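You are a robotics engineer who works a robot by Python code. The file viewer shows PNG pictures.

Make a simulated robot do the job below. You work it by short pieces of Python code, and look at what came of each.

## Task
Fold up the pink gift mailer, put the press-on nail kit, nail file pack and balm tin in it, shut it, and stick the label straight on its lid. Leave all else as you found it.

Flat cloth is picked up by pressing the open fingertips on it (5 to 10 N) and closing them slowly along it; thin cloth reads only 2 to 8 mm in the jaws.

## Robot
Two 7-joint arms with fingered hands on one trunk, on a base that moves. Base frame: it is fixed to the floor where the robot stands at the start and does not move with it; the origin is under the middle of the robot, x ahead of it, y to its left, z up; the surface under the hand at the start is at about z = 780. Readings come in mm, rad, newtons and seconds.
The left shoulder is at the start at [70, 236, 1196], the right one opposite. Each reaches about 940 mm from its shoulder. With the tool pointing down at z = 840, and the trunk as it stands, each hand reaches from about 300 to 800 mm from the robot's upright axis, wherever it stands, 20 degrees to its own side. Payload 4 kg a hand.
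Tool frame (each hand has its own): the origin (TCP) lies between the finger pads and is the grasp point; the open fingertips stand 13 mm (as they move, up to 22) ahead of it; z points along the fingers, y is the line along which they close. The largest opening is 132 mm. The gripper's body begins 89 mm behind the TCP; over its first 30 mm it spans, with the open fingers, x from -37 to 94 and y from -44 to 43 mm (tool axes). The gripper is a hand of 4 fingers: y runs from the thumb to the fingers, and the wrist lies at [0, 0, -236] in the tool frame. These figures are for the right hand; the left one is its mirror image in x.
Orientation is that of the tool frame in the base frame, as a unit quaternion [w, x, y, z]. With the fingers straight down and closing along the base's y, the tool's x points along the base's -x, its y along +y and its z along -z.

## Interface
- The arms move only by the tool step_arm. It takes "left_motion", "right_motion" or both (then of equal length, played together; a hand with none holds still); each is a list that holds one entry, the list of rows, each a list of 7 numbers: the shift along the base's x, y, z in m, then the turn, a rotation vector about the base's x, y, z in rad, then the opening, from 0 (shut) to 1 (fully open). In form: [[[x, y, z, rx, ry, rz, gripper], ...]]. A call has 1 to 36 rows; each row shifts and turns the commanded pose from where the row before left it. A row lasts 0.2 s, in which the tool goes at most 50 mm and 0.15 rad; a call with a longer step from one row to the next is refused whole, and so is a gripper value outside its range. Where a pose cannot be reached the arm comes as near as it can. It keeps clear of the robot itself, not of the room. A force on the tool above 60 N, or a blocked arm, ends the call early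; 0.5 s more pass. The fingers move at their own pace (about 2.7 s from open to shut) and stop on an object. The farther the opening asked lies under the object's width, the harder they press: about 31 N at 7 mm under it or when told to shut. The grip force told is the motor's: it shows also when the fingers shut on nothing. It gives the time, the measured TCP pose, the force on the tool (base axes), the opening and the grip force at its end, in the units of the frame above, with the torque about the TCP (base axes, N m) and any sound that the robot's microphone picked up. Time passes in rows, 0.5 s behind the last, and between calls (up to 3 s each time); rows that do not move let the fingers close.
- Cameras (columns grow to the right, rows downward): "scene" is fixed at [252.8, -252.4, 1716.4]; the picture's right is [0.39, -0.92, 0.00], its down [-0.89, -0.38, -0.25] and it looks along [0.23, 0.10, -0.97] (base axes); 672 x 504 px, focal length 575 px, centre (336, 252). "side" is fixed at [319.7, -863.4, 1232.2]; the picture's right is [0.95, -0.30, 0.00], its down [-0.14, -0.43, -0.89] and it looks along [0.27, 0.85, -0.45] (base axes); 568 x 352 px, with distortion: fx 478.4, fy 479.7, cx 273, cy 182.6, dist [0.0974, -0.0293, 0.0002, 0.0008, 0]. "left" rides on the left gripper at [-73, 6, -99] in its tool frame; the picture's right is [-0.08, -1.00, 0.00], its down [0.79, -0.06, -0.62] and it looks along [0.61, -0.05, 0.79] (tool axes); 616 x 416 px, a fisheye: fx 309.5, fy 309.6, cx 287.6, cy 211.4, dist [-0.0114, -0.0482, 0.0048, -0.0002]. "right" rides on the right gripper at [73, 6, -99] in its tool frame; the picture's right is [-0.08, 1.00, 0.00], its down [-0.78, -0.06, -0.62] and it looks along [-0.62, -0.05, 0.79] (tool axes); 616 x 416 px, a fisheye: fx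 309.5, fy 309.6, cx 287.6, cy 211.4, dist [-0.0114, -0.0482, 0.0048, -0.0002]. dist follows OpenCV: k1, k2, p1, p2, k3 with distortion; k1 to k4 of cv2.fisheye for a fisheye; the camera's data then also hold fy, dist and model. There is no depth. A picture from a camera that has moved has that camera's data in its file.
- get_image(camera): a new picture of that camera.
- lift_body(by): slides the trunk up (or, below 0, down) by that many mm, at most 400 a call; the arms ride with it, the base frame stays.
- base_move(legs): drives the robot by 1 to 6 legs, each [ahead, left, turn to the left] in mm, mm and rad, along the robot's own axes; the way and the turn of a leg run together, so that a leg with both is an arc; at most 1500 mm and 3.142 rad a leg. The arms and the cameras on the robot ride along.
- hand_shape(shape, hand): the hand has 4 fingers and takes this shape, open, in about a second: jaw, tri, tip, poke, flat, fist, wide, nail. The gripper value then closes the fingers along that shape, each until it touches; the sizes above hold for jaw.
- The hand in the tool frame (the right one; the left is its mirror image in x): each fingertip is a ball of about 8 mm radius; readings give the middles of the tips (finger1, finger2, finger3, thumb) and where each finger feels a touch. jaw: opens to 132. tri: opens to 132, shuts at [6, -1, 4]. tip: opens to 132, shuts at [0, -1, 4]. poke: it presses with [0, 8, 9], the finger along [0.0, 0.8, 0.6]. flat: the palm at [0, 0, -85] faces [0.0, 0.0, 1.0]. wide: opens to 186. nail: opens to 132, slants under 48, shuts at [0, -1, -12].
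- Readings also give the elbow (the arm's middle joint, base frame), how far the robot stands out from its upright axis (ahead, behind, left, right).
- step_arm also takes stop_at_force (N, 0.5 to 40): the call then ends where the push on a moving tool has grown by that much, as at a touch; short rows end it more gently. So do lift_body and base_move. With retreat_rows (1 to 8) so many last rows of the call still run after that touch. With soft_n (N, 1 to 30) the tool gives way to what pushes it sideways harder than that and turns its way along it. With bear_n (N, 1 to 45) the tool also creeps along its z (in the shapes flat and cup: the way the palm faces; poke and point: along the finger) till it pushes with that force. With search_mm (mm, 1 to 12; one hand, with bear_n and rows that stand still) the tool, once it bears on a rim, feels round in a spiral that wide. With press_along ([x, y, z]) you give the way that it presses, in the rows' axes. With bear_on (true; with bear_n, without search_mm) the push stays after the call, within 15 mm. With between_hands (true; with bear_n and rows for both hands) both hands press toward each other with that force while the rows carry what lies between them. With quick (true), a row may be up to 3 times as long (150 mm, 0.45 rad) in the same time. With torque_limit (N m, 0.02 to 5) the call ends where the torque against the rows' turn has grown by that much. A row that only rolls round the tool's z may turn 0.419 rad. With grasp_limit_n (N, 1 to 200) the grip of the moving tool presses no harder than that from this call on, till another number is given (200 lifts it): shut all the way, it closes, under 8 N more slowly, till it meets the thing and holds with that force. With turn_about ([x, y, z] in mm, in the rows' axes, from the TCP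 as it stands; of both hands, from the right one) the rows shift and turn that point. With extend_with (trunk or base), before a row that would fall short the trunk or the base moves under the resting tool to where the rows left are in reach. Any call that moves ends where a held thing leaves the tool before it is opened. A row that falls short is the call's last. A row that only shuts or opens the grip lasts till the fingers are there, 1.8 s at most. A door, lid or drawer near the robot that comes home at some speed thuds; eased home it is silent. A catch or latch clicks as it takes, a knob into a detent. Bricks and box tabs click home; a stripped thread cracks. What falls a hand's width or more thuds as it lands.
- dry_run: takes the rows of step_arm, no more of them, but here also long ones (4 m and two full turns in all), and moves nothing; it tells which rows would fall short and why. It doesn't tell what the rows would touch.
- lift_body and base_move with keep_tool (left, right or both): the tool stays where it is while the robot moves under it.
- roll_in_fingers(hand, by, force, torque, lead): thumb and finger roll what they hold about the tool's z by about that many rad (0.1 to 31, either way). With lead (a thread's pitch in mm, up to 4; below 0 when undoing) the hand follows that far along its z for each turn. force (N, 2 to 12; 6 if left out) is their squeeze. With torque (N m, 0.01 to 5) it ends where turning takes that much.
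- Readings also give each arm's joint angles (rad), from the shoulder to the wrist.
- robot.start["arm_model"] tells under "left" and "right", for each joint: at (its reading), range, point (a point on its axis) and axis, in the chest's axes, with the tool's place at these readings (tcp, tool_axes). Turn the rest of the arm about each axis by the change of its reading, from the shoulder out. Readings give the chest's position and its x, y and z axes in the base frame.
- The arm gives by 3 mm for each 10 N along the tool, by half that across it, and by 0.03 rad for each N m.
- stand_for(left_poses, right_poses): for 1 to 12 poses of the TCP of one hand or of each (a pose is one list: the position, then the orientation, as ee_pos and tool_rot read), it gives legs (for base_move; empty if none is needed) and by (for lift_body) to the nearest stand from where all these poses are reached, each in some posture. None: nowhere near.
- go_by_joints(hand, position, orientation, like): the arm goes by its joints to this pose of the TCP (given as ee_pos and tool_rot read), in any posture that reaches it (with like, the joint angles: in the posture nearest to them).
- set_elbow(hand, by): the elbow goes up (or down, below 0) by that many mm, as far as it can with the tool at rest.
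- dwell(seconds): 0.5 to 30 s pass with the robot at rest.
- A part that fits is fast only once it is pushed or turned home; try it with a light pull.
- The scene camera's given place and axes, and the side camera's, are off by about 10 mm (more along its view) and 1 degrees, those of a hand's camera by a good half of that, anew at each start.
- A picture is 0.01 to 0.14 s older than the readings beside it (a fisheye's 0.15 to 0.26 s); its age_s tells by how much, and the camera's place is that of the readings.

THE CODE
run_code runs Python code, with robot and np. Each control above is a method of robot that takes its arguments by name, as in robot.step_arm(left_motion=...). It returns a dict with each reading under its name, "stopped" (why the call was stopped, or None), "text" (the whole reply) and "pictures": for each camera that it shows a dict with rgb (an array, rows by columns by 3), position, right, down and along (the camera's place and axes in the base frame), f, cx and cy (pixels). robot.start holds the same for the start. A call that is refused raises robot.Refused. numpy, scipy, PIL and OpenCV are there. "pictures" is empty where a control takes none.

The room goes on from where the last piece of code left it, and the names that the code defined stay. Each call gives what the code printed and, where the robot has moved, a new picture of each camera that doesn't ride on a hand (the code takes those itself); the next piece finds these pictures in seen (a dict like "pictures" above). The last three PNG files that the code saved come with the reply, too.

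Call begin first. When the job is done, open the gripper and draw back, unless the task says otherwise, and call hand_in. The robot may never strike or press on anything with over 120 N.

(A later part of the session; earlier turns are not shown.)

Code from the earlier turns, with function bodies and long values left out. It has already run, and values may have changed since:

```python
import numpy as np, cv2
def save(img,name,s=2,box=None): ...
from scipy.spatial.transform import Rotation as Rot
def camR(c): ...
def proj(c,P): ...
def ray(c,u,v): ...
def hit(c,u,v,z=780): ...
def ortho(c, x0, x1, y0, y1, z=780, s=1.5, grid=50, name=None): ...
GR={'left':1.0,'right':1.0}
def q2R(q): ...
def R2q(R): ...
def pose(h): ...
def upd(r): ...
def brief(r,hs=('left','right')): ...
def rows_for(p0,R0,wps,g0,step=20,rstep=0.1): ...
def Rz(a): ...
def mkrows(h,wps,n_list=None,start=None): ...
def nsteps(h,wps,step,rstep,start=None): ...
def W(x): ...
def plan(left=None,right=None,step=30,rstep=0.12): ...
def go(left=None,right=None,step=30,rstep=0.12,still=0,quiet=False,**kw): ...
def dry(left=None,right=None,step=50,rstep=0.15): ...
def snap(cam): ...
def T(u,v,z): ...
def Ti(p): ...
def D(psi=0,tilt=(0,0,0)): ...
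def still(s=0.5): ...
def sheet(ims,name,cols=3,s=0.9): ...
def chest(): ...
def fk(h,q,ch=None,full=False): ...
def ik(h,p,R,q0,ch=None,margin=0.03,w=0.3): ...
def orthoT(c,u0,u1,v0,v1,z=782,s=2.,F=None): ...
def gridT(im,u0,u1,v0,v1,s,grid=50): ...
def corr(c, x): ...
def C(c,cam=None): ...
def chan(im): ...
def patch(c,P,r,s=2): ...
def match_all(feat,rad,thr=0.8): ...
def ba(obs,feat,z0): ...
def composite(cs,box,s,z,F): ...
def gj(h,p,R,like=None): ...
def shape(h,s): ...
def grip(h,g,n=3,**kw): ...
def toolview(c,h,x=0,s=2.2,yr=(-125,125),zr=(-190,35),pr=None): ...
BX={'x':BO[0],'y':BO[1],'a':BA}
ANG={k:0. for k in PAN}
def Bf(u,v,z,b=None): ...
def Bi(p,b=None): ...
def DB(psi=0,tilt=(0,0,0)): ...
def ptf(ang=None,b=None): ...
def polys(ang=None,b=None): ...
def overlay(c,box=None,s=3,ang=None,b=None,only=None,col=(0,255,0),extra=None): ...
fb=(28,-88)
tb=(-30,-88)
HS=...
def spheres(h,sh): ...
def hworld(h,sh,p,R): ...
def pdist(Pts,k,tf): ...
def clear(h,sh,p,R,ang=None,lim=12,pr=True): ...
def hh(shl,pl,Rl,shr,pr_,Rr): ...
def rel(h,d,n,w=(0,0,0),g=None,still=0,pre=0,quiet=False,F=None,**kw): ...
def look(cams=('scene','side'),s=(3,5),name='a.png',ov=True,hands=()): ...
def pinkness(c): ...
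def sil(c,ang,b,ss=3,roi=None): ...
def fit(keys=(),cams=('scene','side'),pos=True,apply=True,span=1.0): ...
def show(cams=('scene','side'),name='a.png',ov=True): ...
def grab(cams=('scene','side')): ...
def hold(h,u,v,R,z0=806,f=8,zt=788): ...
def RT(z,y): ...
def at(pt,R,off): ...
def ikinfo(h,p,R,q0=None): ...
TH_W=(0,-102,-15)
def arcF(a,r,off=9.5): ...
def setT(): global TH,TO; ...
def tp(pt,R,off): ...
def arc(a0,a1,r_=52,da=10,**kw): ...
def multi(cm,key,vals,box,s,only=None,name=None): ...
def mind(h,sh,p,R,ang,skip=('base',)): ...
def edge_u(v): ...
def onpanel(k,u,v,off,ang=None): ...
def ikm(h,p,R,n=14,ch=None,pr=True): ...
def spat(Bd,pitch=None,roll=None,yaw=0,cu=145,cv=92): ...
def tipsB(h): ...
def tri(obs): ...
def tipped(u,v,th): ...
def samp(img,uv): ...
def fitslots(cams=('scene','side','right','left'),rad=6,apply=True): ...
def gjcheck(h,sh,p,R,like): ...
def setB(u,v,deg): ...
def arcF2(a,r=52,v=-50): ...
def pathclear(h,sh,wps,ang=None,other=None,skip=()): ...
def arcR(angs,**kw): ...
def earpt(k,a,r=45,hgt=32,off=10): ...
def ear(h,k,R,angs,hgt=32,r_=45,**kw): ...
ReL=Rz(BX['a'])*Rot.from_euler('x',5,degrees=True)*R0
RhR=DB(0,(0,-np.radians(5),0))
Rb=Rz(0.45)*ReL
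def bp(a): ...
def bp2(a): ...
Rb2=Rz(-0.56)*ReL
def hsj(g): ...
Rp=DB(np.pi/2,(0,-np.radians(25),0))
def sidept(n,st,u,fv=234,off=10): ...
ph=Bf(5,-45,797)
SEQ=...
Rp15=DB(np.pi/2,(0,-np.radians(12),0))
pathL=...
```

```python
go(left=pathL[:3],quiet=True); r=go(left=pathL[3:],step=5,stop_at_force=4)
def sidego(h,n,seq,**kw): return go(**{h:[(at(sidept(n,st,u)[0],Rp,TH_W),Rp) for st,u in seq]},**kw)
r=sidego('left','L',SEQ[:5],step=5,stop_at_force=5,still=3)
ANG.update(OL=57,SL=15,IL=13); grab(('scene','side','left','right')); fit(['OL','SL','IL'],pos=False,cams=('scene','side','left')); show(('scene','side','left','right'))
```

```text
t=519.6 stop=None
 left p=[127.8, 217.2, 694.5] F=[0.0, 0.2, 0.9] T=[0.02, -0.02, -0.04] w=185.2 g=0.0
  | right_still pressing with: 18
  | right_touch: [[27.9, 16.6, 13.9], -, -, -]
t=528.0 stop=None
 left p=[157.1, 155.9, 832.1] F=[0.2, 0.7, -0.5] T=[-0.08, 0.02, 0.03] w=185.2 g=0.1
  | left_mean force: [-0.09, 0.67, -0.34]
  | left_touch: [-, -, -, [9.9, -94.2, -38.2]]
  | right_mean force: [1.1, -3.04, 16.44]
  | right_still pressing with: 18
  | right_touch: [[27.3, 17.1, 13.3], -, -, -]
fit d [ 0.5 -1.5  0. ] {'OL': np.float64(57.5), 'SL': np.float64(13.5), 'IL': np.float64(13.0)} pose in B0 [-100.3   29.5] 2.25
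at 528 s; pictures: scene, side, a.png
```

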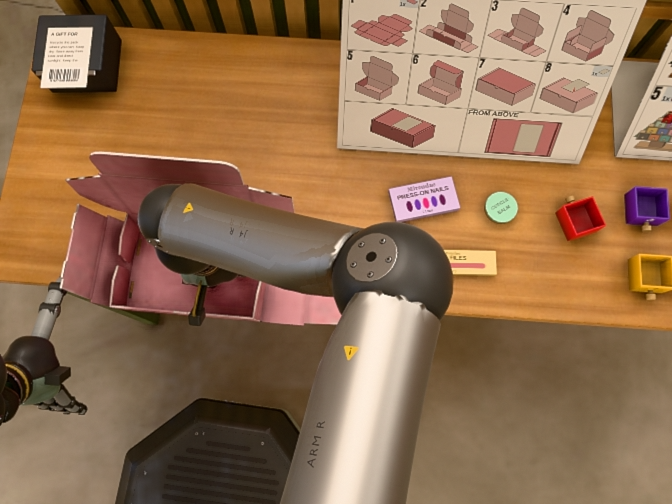

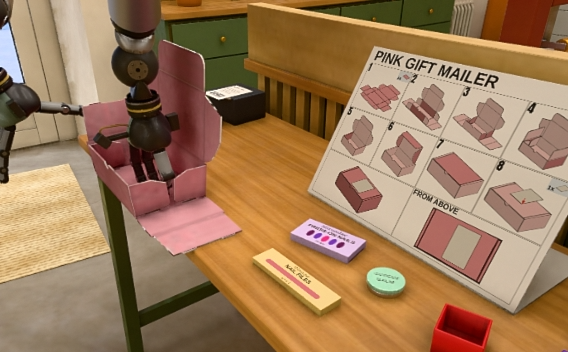

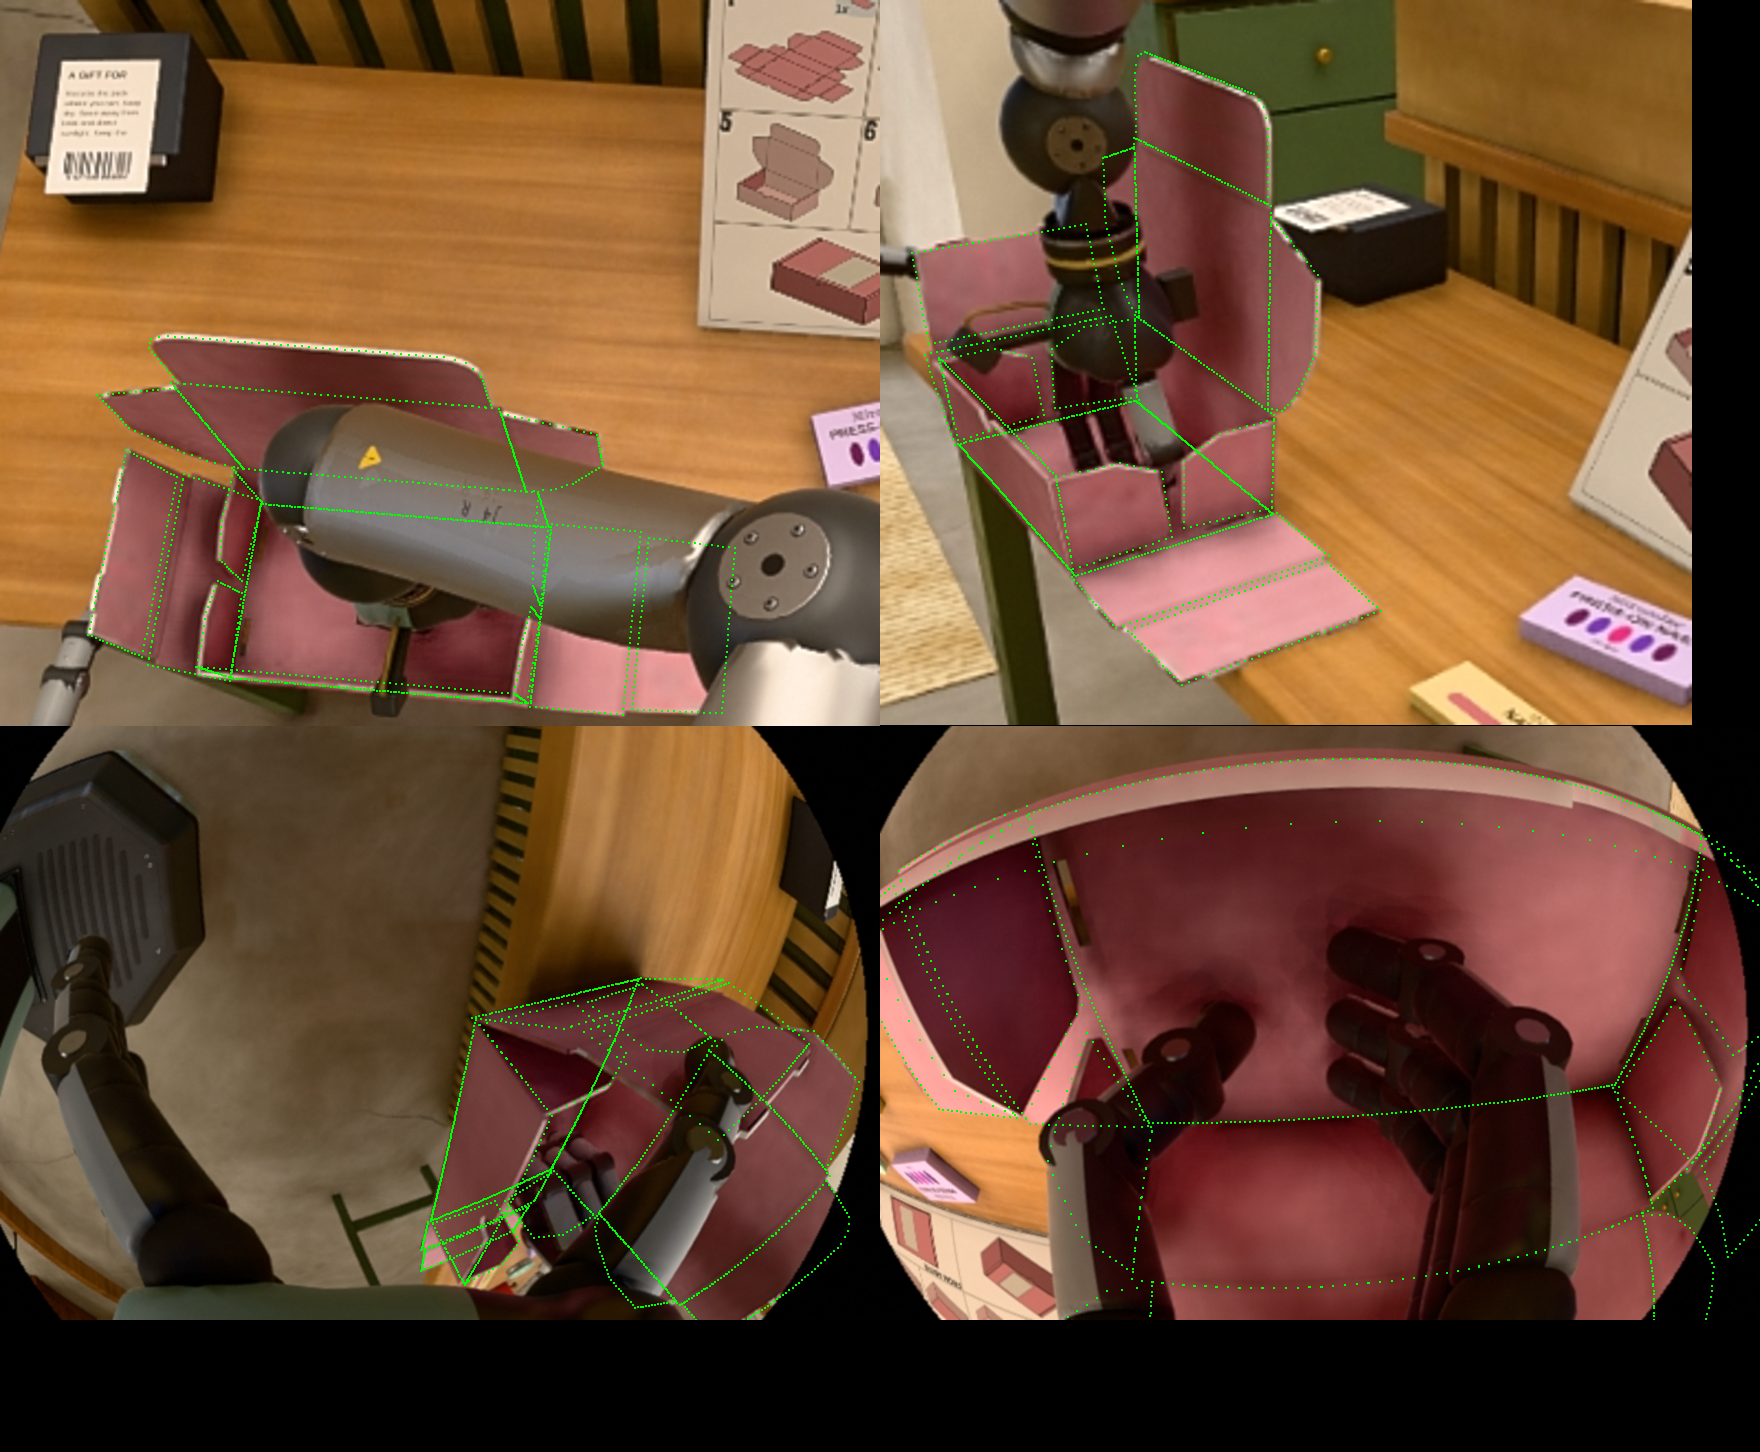

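```python
ANG['F']=86
r=sidego('left','L',SEQ[5:9],step=4,stop_at_force=5,still=3)
ANG.update(OL=90,SL=35,IL=31); grab(('scene','side','left','right')); show(('scene','side','left','right'))
```

```text
t=534.5 stop=None
 left p=[208.8, 71.4, 828.0] F=[-1.4, 0.8, 1.3] T=[0.0, -0.14, 0.08] w=185.2 g=0.0
  | left_mean force: [-1.54, 0.85, 1.45]
  | left_touch: [-, -, -, [3.9, -100.0, -9.8]]
  | right_mean force: [0.27, -1.7, 18.74]
  | right_still pressing with: 18
  | right_touch: [[27.3, 17.0, 15.2], -, -, -]
at 535 s; pictures: scene, side, a.png
```

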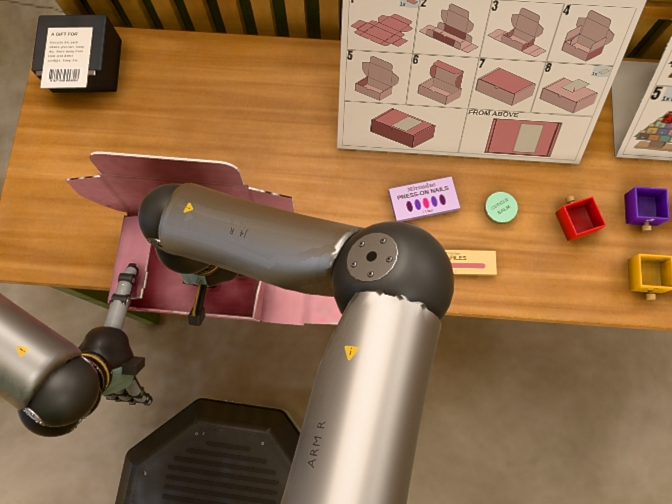

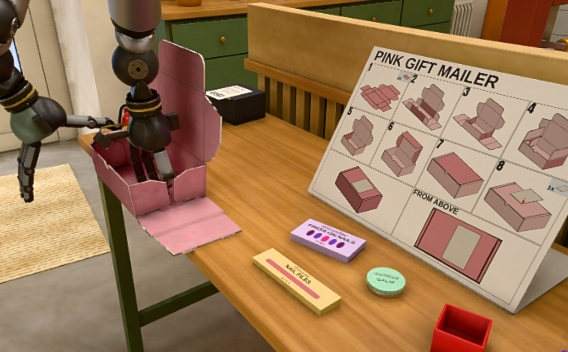

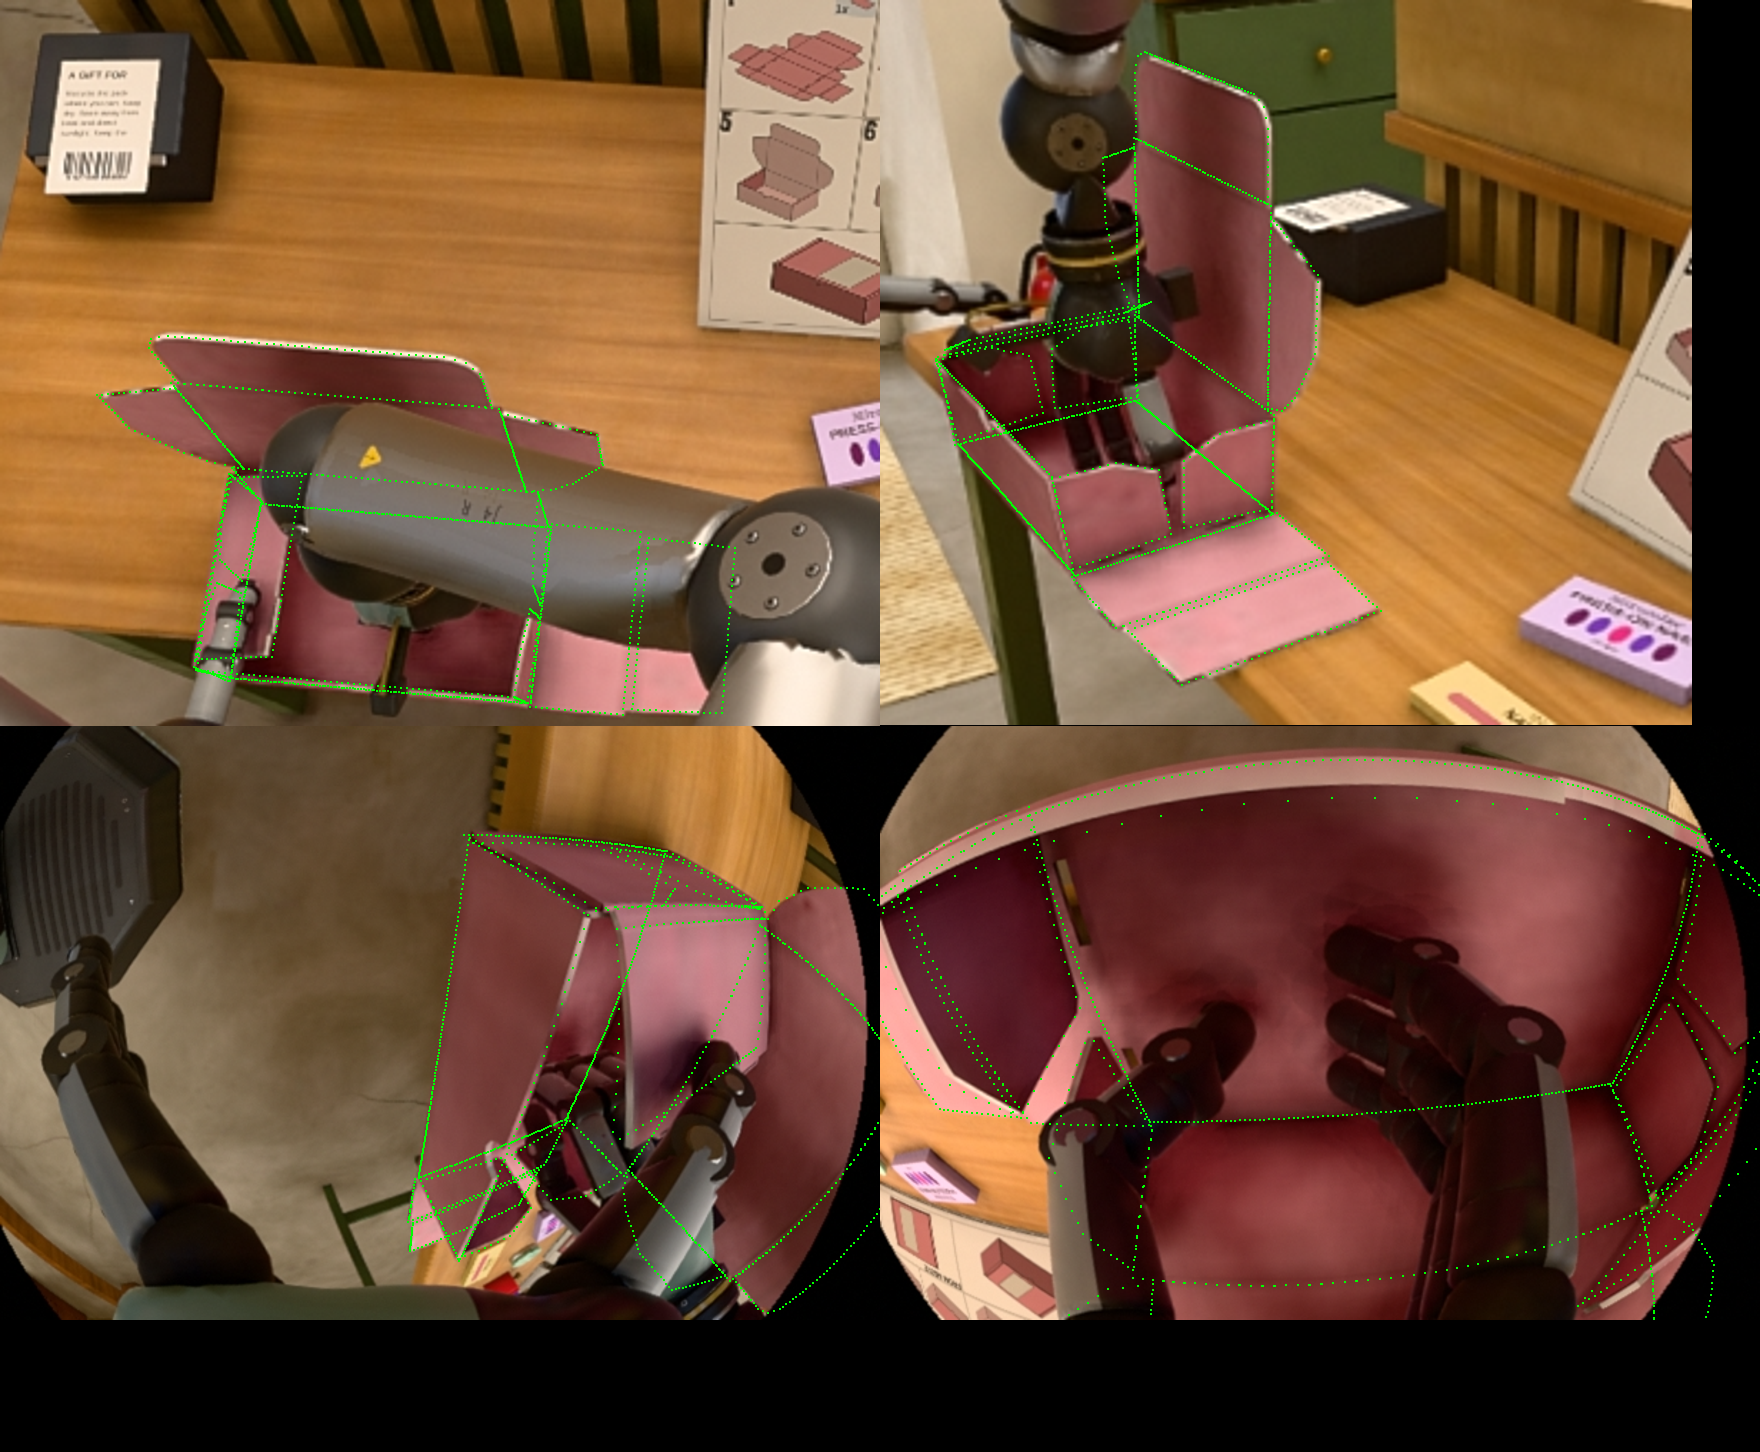

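```python
r=sidego('left','L',SEQ[9:],step=4,stop_at_force=5,still=3)
ANG.update(OL=90,SL=62,IL=50); still(3); grab(('scene','side','left','right')); show(('scene','side','left','right'),'a.png')
if not r['stopped']:
    r=sidego('left','L',SEQ[5:-1][::-1],step=8,quiet=True)
    go(left=[(at(Bf(-45,175,905),Rp,TH_W),Rp)],step=10,quiet=True); still(1)
    ANG.update(OL=60,SL=32,IL=22); grab(('scene','side','left','right')); fit(['OL','SL','IL'],pos=False,cams=('scene','side','left')); show(('scene','side','left','right'),'b.png')
```

```text
t=537.8 stop=None
 left p=[216.0, 65.6, 785.9] F=[-0.9, 0.0, 2.2] T=[0.06, -0.14, -0.01] w=183.7 g=0.0
  | left_mean force: [-0.56, -0.09, 1.94]
  | left_touch: [-, -, -, [-2.7, -98.7, -9.4]]
  | right_mean force: [0.72, -1.03, 18.5]
  | right_still pressing with: 18
  | right_touch: [[27.9, 16.5, 13.7], -, -, -]
fit d [ 8.2 20.8 16. ] {'OL': np.float64(68.2), 'SL': np.float64(52.8), 'IL': np.float64(38.0)} pose in B0 [-100.3   29.5] 2.25
at 547 s; pictures: scene, side, a.png, b.png
```

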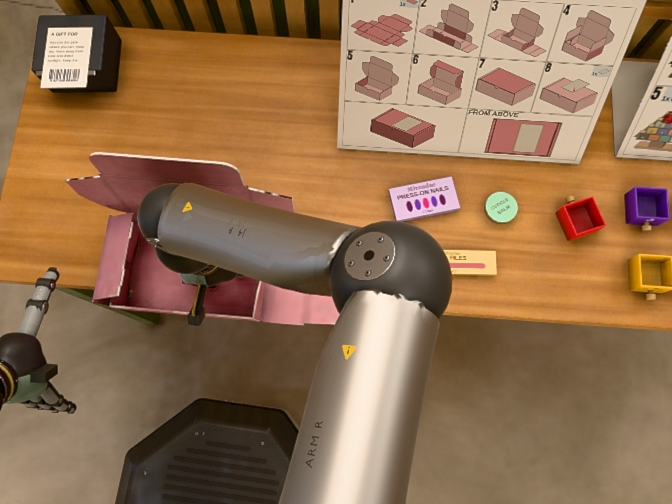

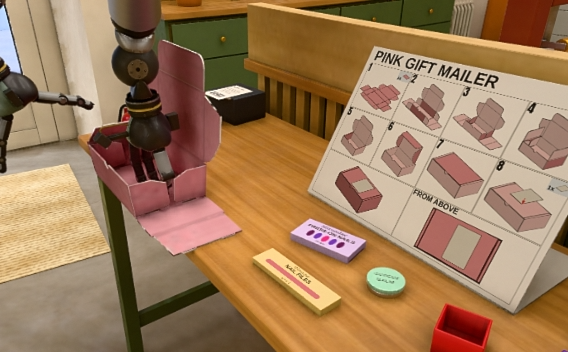

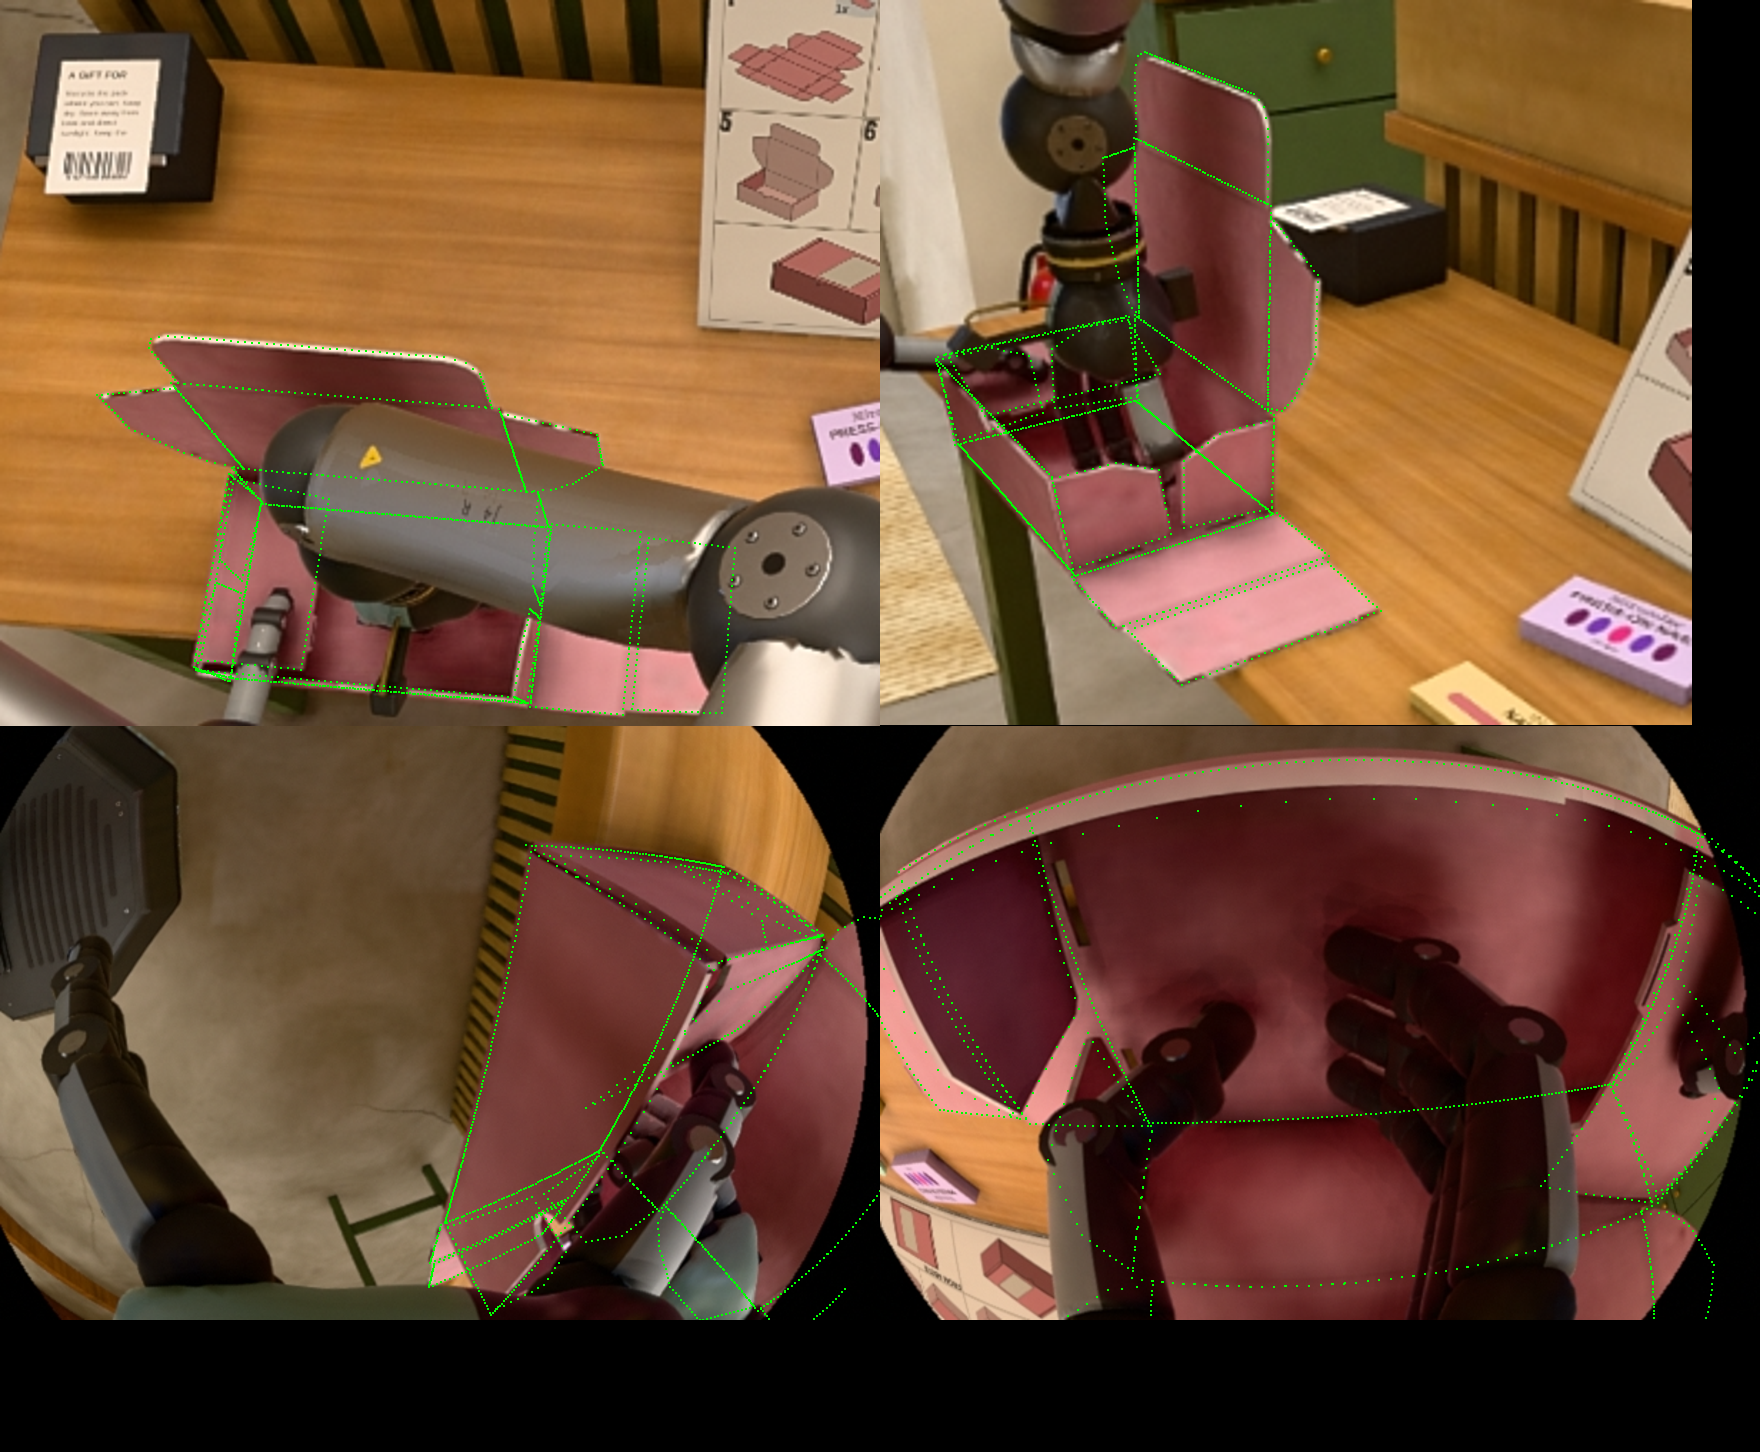

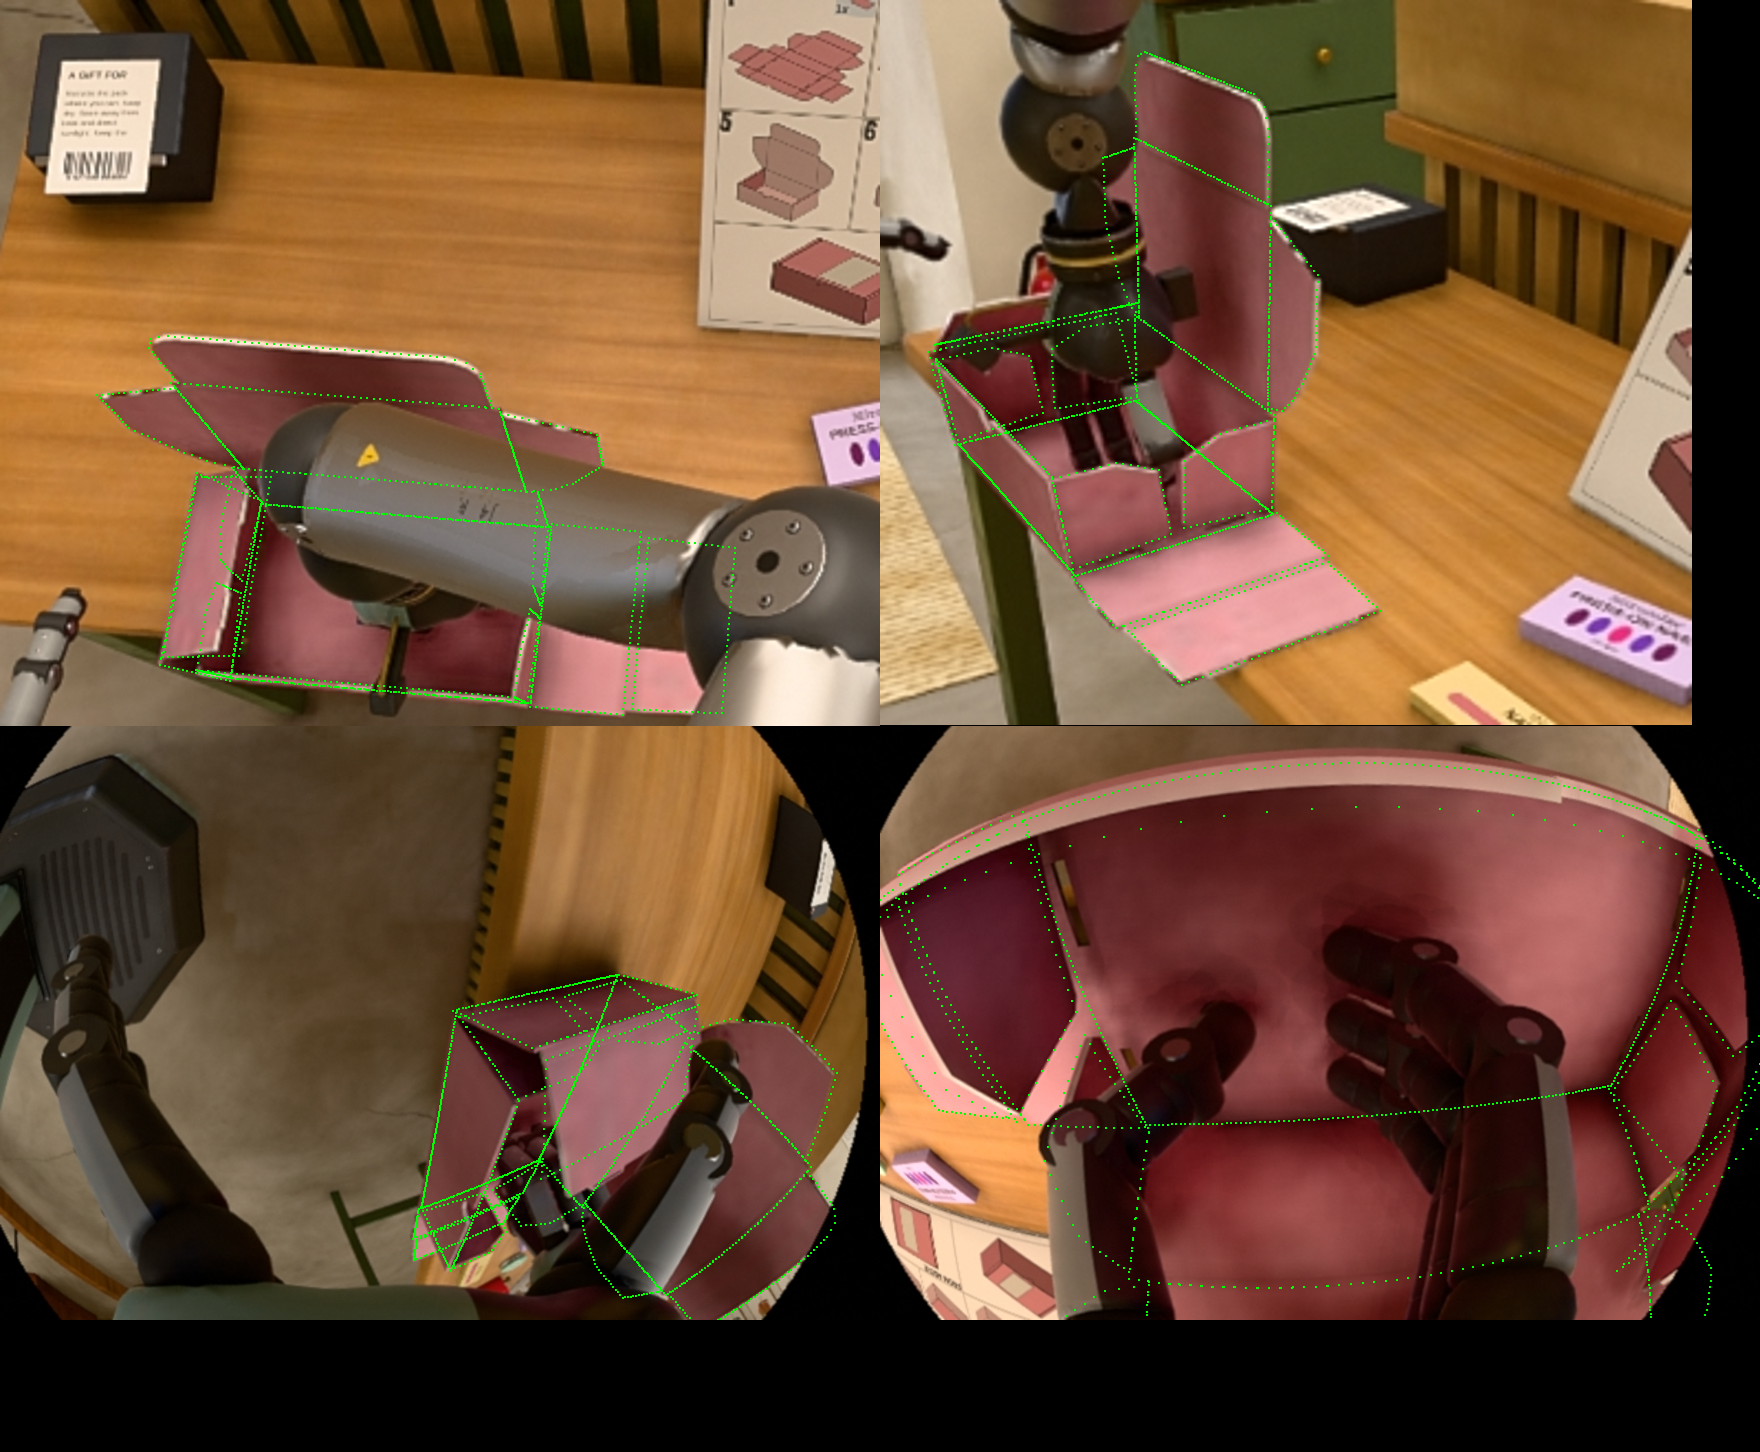

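```python
ANG.update(OL=68,SL=38,IL=32)
def pinch(n,st,ho=38,ri=41,u=-4,eo=0,ei=0):
    s=1 if n=='L' else -1; A=dict(ANG,**{'O'+n:st[0],'S'+n:st[1],'I'+n:st[2]})
    a=onpanel('O'+n,u,s*(113+ho),-9-eo,A); b=onpanel('I'+n,u,s*(188.5+ri),-9-ei,A)
    d=np.linalg.norm(b-a); y=(b-a)/d; g=float(np.clip((d-18)/132,0,1))
    U=Rz(BX['a']).apply([1.,0,0]); x=U*s; z=np.cross(x,y); R=Rot.from_matrix(np.stack([x,y,z],1))
    return (a+b)/2-R.apply([0,-1,4.3]),R,g,A
PS=[(68,38,32),(78,40,35),(88,45,40),(89,53,47),(89,60,54),(89,66,61),(89,72,68),(89,77,74),(89,82,79),(89,86,83),(89.5,89,87)]
for st in PS:
    p,R,g,A=pinch('L',st); print(st,Bi(p).round(),'z',Rz(-BX['a']).apply(R.apply([0,0,1])).round(2),'w',round(g*132),hh(hsj(g),p,R,'jaw.15',*pose('right')),{k:v for k,v in clear('left',hsj(g),p,R,A,lim=9,pr=False).items()})
p,R,g,A=pinch('L',PS[0],eo=7,ei=7); print(g)
pathL=[(Bf(-90,300,900),DB(2.2,(0,-0.15,0))),(Bf(-30,290,920),DB(3.1)),(p-R.apply([0,0,70])+[0,0,25],R),(p-R.apply([0,0,30]),R),(p,R)]
pathclear('left','wide',pathL[:2]);
r=dry(left=pathL+[pinch('L',st)[:2] for st in PS[2::2]])
```

```text
(68, 38, 32) [ -4. 128. 851.] z [-0.   -0.95 -0.3 ] w 58 (102.9, 'f3.3', 'f3.1') {'OL': (0.4, 'th.3'), 'IL': (-0.5, 'f1.3')}
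(78, 40, 35) [ -4. 114. 852.] z [ 0.   -0.86 -0.51] w 57 (81.9, 'f3.3', 'f3.1') {'FL': (8.1, 'th.3'), 'OL': (0.3, 'th.3'), 'IL': (-0.5, 'f1.3')}
(88, 45, 40) [ -4. 100. 847.] z [-0.   -0.69 -0.72] w 54 (58.5, 'f3.3', 'f3.1') {'FL': (1.7, 'th.3'), 'BL': (6.3, 'th.3'), 'OL': (0.3, 'th.3'), 'IL': (-0.4, 'f3.3')}
(89, 53, 47) [ -4.  97. 842.] z [-0.   -0.56 -0.83] w 49 (50.8, 'f3.3', 'f3.1') {'FL': (1.0, 'th.3'), 'BL': (5.9, 'th.3'), 'OL': (0.2, 'th.3'), 'IL': (-0.4, 'f1.3')}
(89, 60, 54) [ -4.  96. 836.] z [ 0.   -0.44 -0.9 ] w 43 (44.6, 'f3.2', 'f3.1') {'FL': (0.8, 'th.3'), 'BL': (5.8, 'th.3'), 'OL': (0.0, 'th.3'), 'IL': (-0.3, 'f3.3')}
(89, 66, 61) [ -4.  97. 832.] z [-0.   -0.31 -0.95] w 38 (41.4, 'f3.2', 'f3.1') {'FL': (0.6, 'th.3'), 'BL': (5.7, 'th.3'), 'OL': (-0.2, 'th.3'), 'IL': (-0.3, 'f1.3')}
(89, 72, 68) [ -4.  98. 827.] z [-0.   -0.17 -0.99] w 31 (41.6, 'f3.2', 'f3.1') {'FL': (0.4, 'th.3'), 'BL': (5.5, 'th.3'), 'OL': (-0.4, 'th.3'), 'IL': (-0.2, 'f2.3')}
(89, 77, 74) [ -4. 100. 824.] z [-0.   -0.04 -1.  ] w 25 (39.8, 'f3.2', 'f3.1') {'FL': (0.2, 'th.3'), 'BL': (5.4, 'th.3'), 'OL': (-0.7, 'th.3'), 'IL': (-0.1, 'f1.3')}
(89, 82, 79) [ -4. 103. 821.] z [-0.    0.09 -1.  ] w 20 (31.6, 'wrist', 'wrist') {'FL': (-0.1, 'th.3'), 'BL': (5.2, 'th.3'), 'OL': (-0.9, 'th.3'), 'IL': (-0.1, 'f2.3')}
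(89, 86, 83) [ -4. 105. 819.] z [-0.    0.2  -0.98] w 15 (-0.9, 'wrist', 'wrist') {'FL': (-0.0, 'th.3'), 'BL': (5.2, 'th.3'), 'OL': (-0.8, 'th.3'), 'SL': (7.4, 'th.2'), 'IL': (-0.1, 'f1.3')}
(89.5, 89, 87) [ -4. 106. 818.] z [-0.    0.31 -0.95] w 11 (-34.3, 'wrist', 'wrist') {'FL': (-0.3, 'th.3'), 'BL': (5.1, 'th.3'), 'OL': (-0.8, 'th.3'), 'SL': (4.8, 'th.2'), 'IL': (-0.1, 'f1.3')}
0.5003363762859259
[((29.8, 'tbl', 'f1.3'), None), ((79.4, 'IL', 'f3.3'), None)]
left hand would fall short: row 29 (row 29: the arm would meet the other arm; short by 3.0 mm and 0.122 rad; the last pose is in reach with the trunk moved by -100.0 mm; with extend_with the robot looks for a place from which the rows are in reach)
left fingertips at the last pose, as now bent (base frame): [[307.0, 38.0, 797.0], [330.0, 42.0, 798.0], [351.0, 51.0, 798.0], [270.0, 227.0, 865.0]]
at 547 s; pictures: scene, side
```

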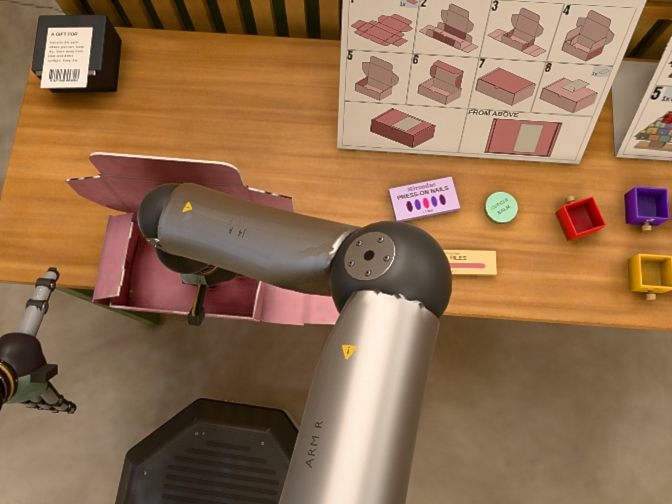

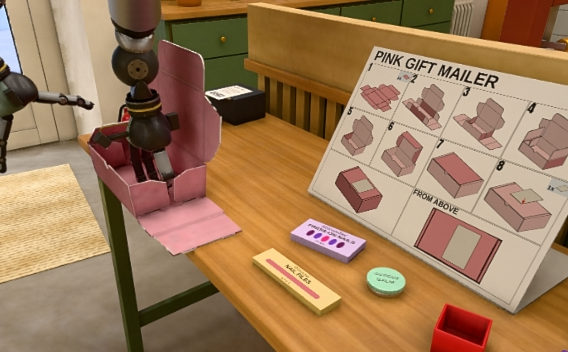

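```python
HO=np.linspace(34,26,len(PS))
def PP(n,i,**kw): return pinch(n,PS[i],ho=HO[i],ri=42,**kw)
for i in range(len(PS)):
    p,R,g,A=PP('L',i); print(PS[i],Bi(p).round(),'z',Rz(-BX['a']).apply(R.apply([0,0,1])).round(2),'w',round(g*132),hh(hsj(g),p,R,'jaw.15',*pose('right'))[0],{k:v[0] for k,v in clear('left',hsj(g),p,R,A,lim=9,pr=False).items()})
p,R,g0,A=PP('L',0,eo=6,ei=8); print(g0)
go(left=[(Bf(-90,300,900),DB(2.2,(0,-0.15,0))),(Bf(-30,290,920),DB(3.1))],quiet=True); shape('left','jaw'); grip('left',g0,5)
pathL=[(p-R.apply([0,0,80])+[0,0,15],R),(p-R.apply([0,0,30]),R),(p,R)]
pathclear('left',hsj(g0),pathL)
r=dry(left=pathL+[PP('L',i)[:2] for i in (2,4,6,8,10)])
```

```text
(68, 38, 32) [ -4. 127. 850.] z [-0.   -0.96 -0.28] w 62 102.4 {'OL': 0.4, 'IL': -0.5}
(78, 40, 35) [ -4. 113. 849.] z [-0.   -0.88 -0.48] w 61 81.2 {'FL': 7.0, 'OL': 0.3, 'IL': -0.5}
(88, 45, 40) [ -4.  99. 844.] z [ 0.   -0.73 -0.69] w 59 57.6 {'FL': 1.5, 'BL': 5.8, 'OL': 0.3, 'IL': -0.4}
(89, 53, 47) [ -4.  96. 838.] z [-0.   -0.61 -0.79] w 53 49.9 {'FL': 0.8, 'BL': 5.4, 'OL': 0.2, 'IL': -0.4}
(89, 60, 54) [ -4.  96. 833.] z [ 0.   -0.51 -0.86] w 47 45.6 {'FL': 0.7, 'BL': 5.2, 'OL': 0.1, 'IL': -0.3}
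(89, 66, 61) [ -4.  97. 827.] z [-0.   -0.42 -0.91] w 41 42.8 {'FL': 0.5, 'BL': 5.1, 'OL': -0.0, 'IL': -0.2}
(89, 72, 68) [ -4.  99. 822.] z [ 0.   -0.32 -0.95] w 33 44.0 {'FL': 0.3, 'BL': 4.9, 'OL': -0.2, 'IL': -0.1}
(89, 77, 74) [ -4. 101. 819.] z [ 0.   -0.23 -0.97] w 27 46.5 {'FL': 0.1, 'BL': 4.7, 'OL': -0.4, 'IL': -0.0}
(89, 82, 79) [ -4. 103. 816.] z [ 0.   -0.16 -0.99] w 20 47.5 {'FL': -0.1, 'BL': 4.6, 'OL': -0.6, 'IL': 0.1}
(89, 86, 83) [ -4. 106. 814.] z [ 0.   -0.11 -0.99] w 14 49.1 {'FL': 0.0, 'BL': 4.6, 'OL': -0.4, 'IL': 0.1}
(89.5, 89, 87) [ -4. 108. 812.] z [ 0.   -0.08 -1.  ] w 9 51.0 {'FL': -0.1, 'BL': 4.5, 'OL': -0.2, 'IL': 0.1}
0.5300167759957888
left jaw [[-23.2, 75.1, 4.9], [0.4, 74.0, 5.1], [22.5, 73.4, 5.4], [-0.1, -76.1, 4.3]] 131.9
[((49.5, 'tbl', 'th.1'), None), ((21.8, 'tbl', 'th.1'), None), ((6.4, 'OL', 'th.3'), None)]
every row is in reach
left fingertips at the last pose, as now bent (base frame): [[291.0, 91.0, 810.0], [312.0, 98.0, 810.0], [334.0, 106.0, 810.0], [285.0, 182.0, 805.0]]
at 555 s; pictures: scene, side
```

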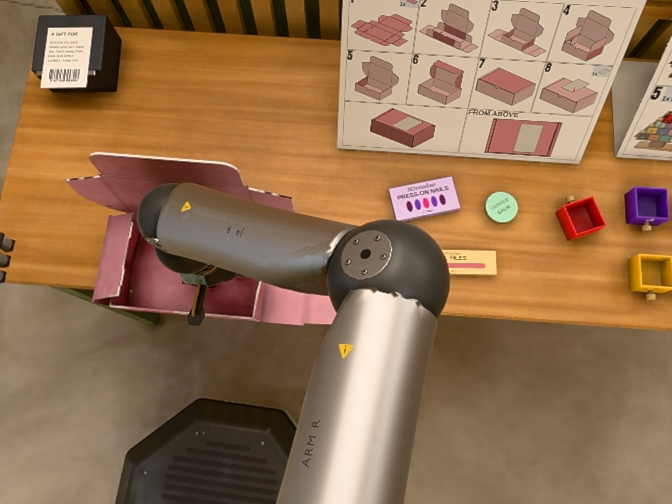

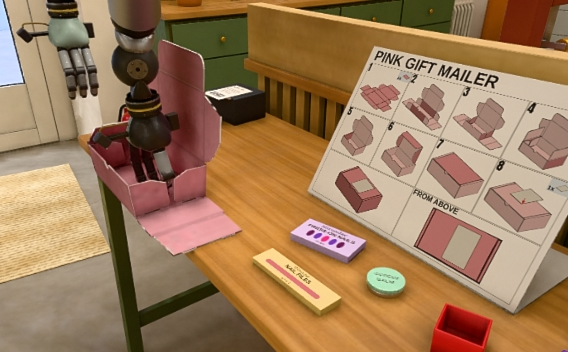

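```python
go(left=pathL[:2],quiet=True); r=go(left=pathL[2:],step=5,stop_at_force=4,grasp_limit_n=10)
def pstep(h,n,i,eo=1.0,ei=0.0,fmax=7):
    p,R,g,A=PP(n,i,eo=eo,ei=ei)
    r=go(**{h:[(p,R)]},step=3,rstep=0.05,stop_at_force=fmax,quiet=True)
    if r['stopped']: return r
    if abs(g-GR[h])*132>3.2: r=grip(h,g,2)
    ANG.update(A); print(i,PS[i],'want w',round(g*132,1),end=' '); brief(r,(h,)); return r
for i in range(0,7):
    r=pstep('left','L',i)
    if r['stopped']: break
grab(('scene','side','left','right')); show(('scene','side','left','right'))
```

```text
t=559.5 stop=None
 left p=[291.2, 162.2, 850.2] F=[-0.3, -1.0, -0.2] T=[0.01, 0.02, -0.02] w=70.3 g=0.0
  | right_still pressing with: 18
  | right_touch: [[28.0, 16.5, 14.0], -, -, -]
0 (68, 38, 32) want w 62.6 t=561.3 stop=None
 left p=[292.4, 159.4, 849.6] F=[0.7, 0.1, 0.1] T=[-0.01, 0.0, 0.04] w=63.0 g=0.0
  | left_mean force: [-0.19, -0.1, -0.02]
  | right_mean force: [0.59, -2.49, 18.53]
  | right_still pressing with: 18
  | right_touch: [[27.9, 17.9, 14.3], -, -, -]
1 (78, 40, 35) want w 61.9 t=562.7 stop=None
 left p=[295.7, 148.2, 848.9] F=[-0.4, 0.0, -1.3] T=[-0.01, 0.02, -0.04] w=62.6 g=0.2
  | right_still pressing with: 18
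  | right_touch: [[27.4, 16.4, 14.6], -, -, -]
2 (88, 45, 40) want w 59.4 t=565.9 stop=None
 left p=[301.5, 130.0, 844.8] F=[-1.0, 3.2, -0.4] T=[0.08, 0.02, -0.01] w=56.0 g=3.1
  | left_mean force: [-0.43, 2.47, 0.65]
  | left_touch: [-, [-0.8, 31.0, 11.4], -, [0.5, -33.1, 9.5]]
  | right_mean force: [0.6, -2.15, 18.41]
  | right_still pressing with: 18
  | right_touch: [[26.9, 17.1, 13.9], -, -, -]
3 (89, 53, 47) want w 54.2 t=568.0 stop=None
 left p=[302.8, 130.3, 837.1] F=[0.2, 1.8, -0.1] T=[-0.01, 0.03, -0.01] w=50.9 g=2.0
  | left_mean force: [0.34, 0.73, 0.06]
  | left_touch: [[-23.4, 26.7, 9.5], [-0.3, 27.4, 11.4], [22.7, 27.3, 9.6], [-0.5, -29.1, 8.4]]
  | right_mean force: [0.54, -2.41, 18.69]
  | right_still pressing with: 18
  | right_touch: [[27.9, 17.5, 13.5], -, -, -]
t=569.4 stop=stopped in row 3 (left hand): the held thing left the tool; the commanded pose is now the measured one
 left p=[302.6, 129.2, 835.7] F=[0.0, -0.4, 0.6] T=[-0.04, -0.01, -0.01] w=54.4 g=0.1
  | left_touch: [-, [0.7, 30.0, 11.0], -, -]
  | right_still pressing with: 18
  | right_touch: [[28.1, 16.9, 13.4], -, -, -]
  | stopped in row 3 (left hand): the held thing left the tool; the commanded pose is now the measured one
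at 569 s; pictures: scene, side, a.png
```

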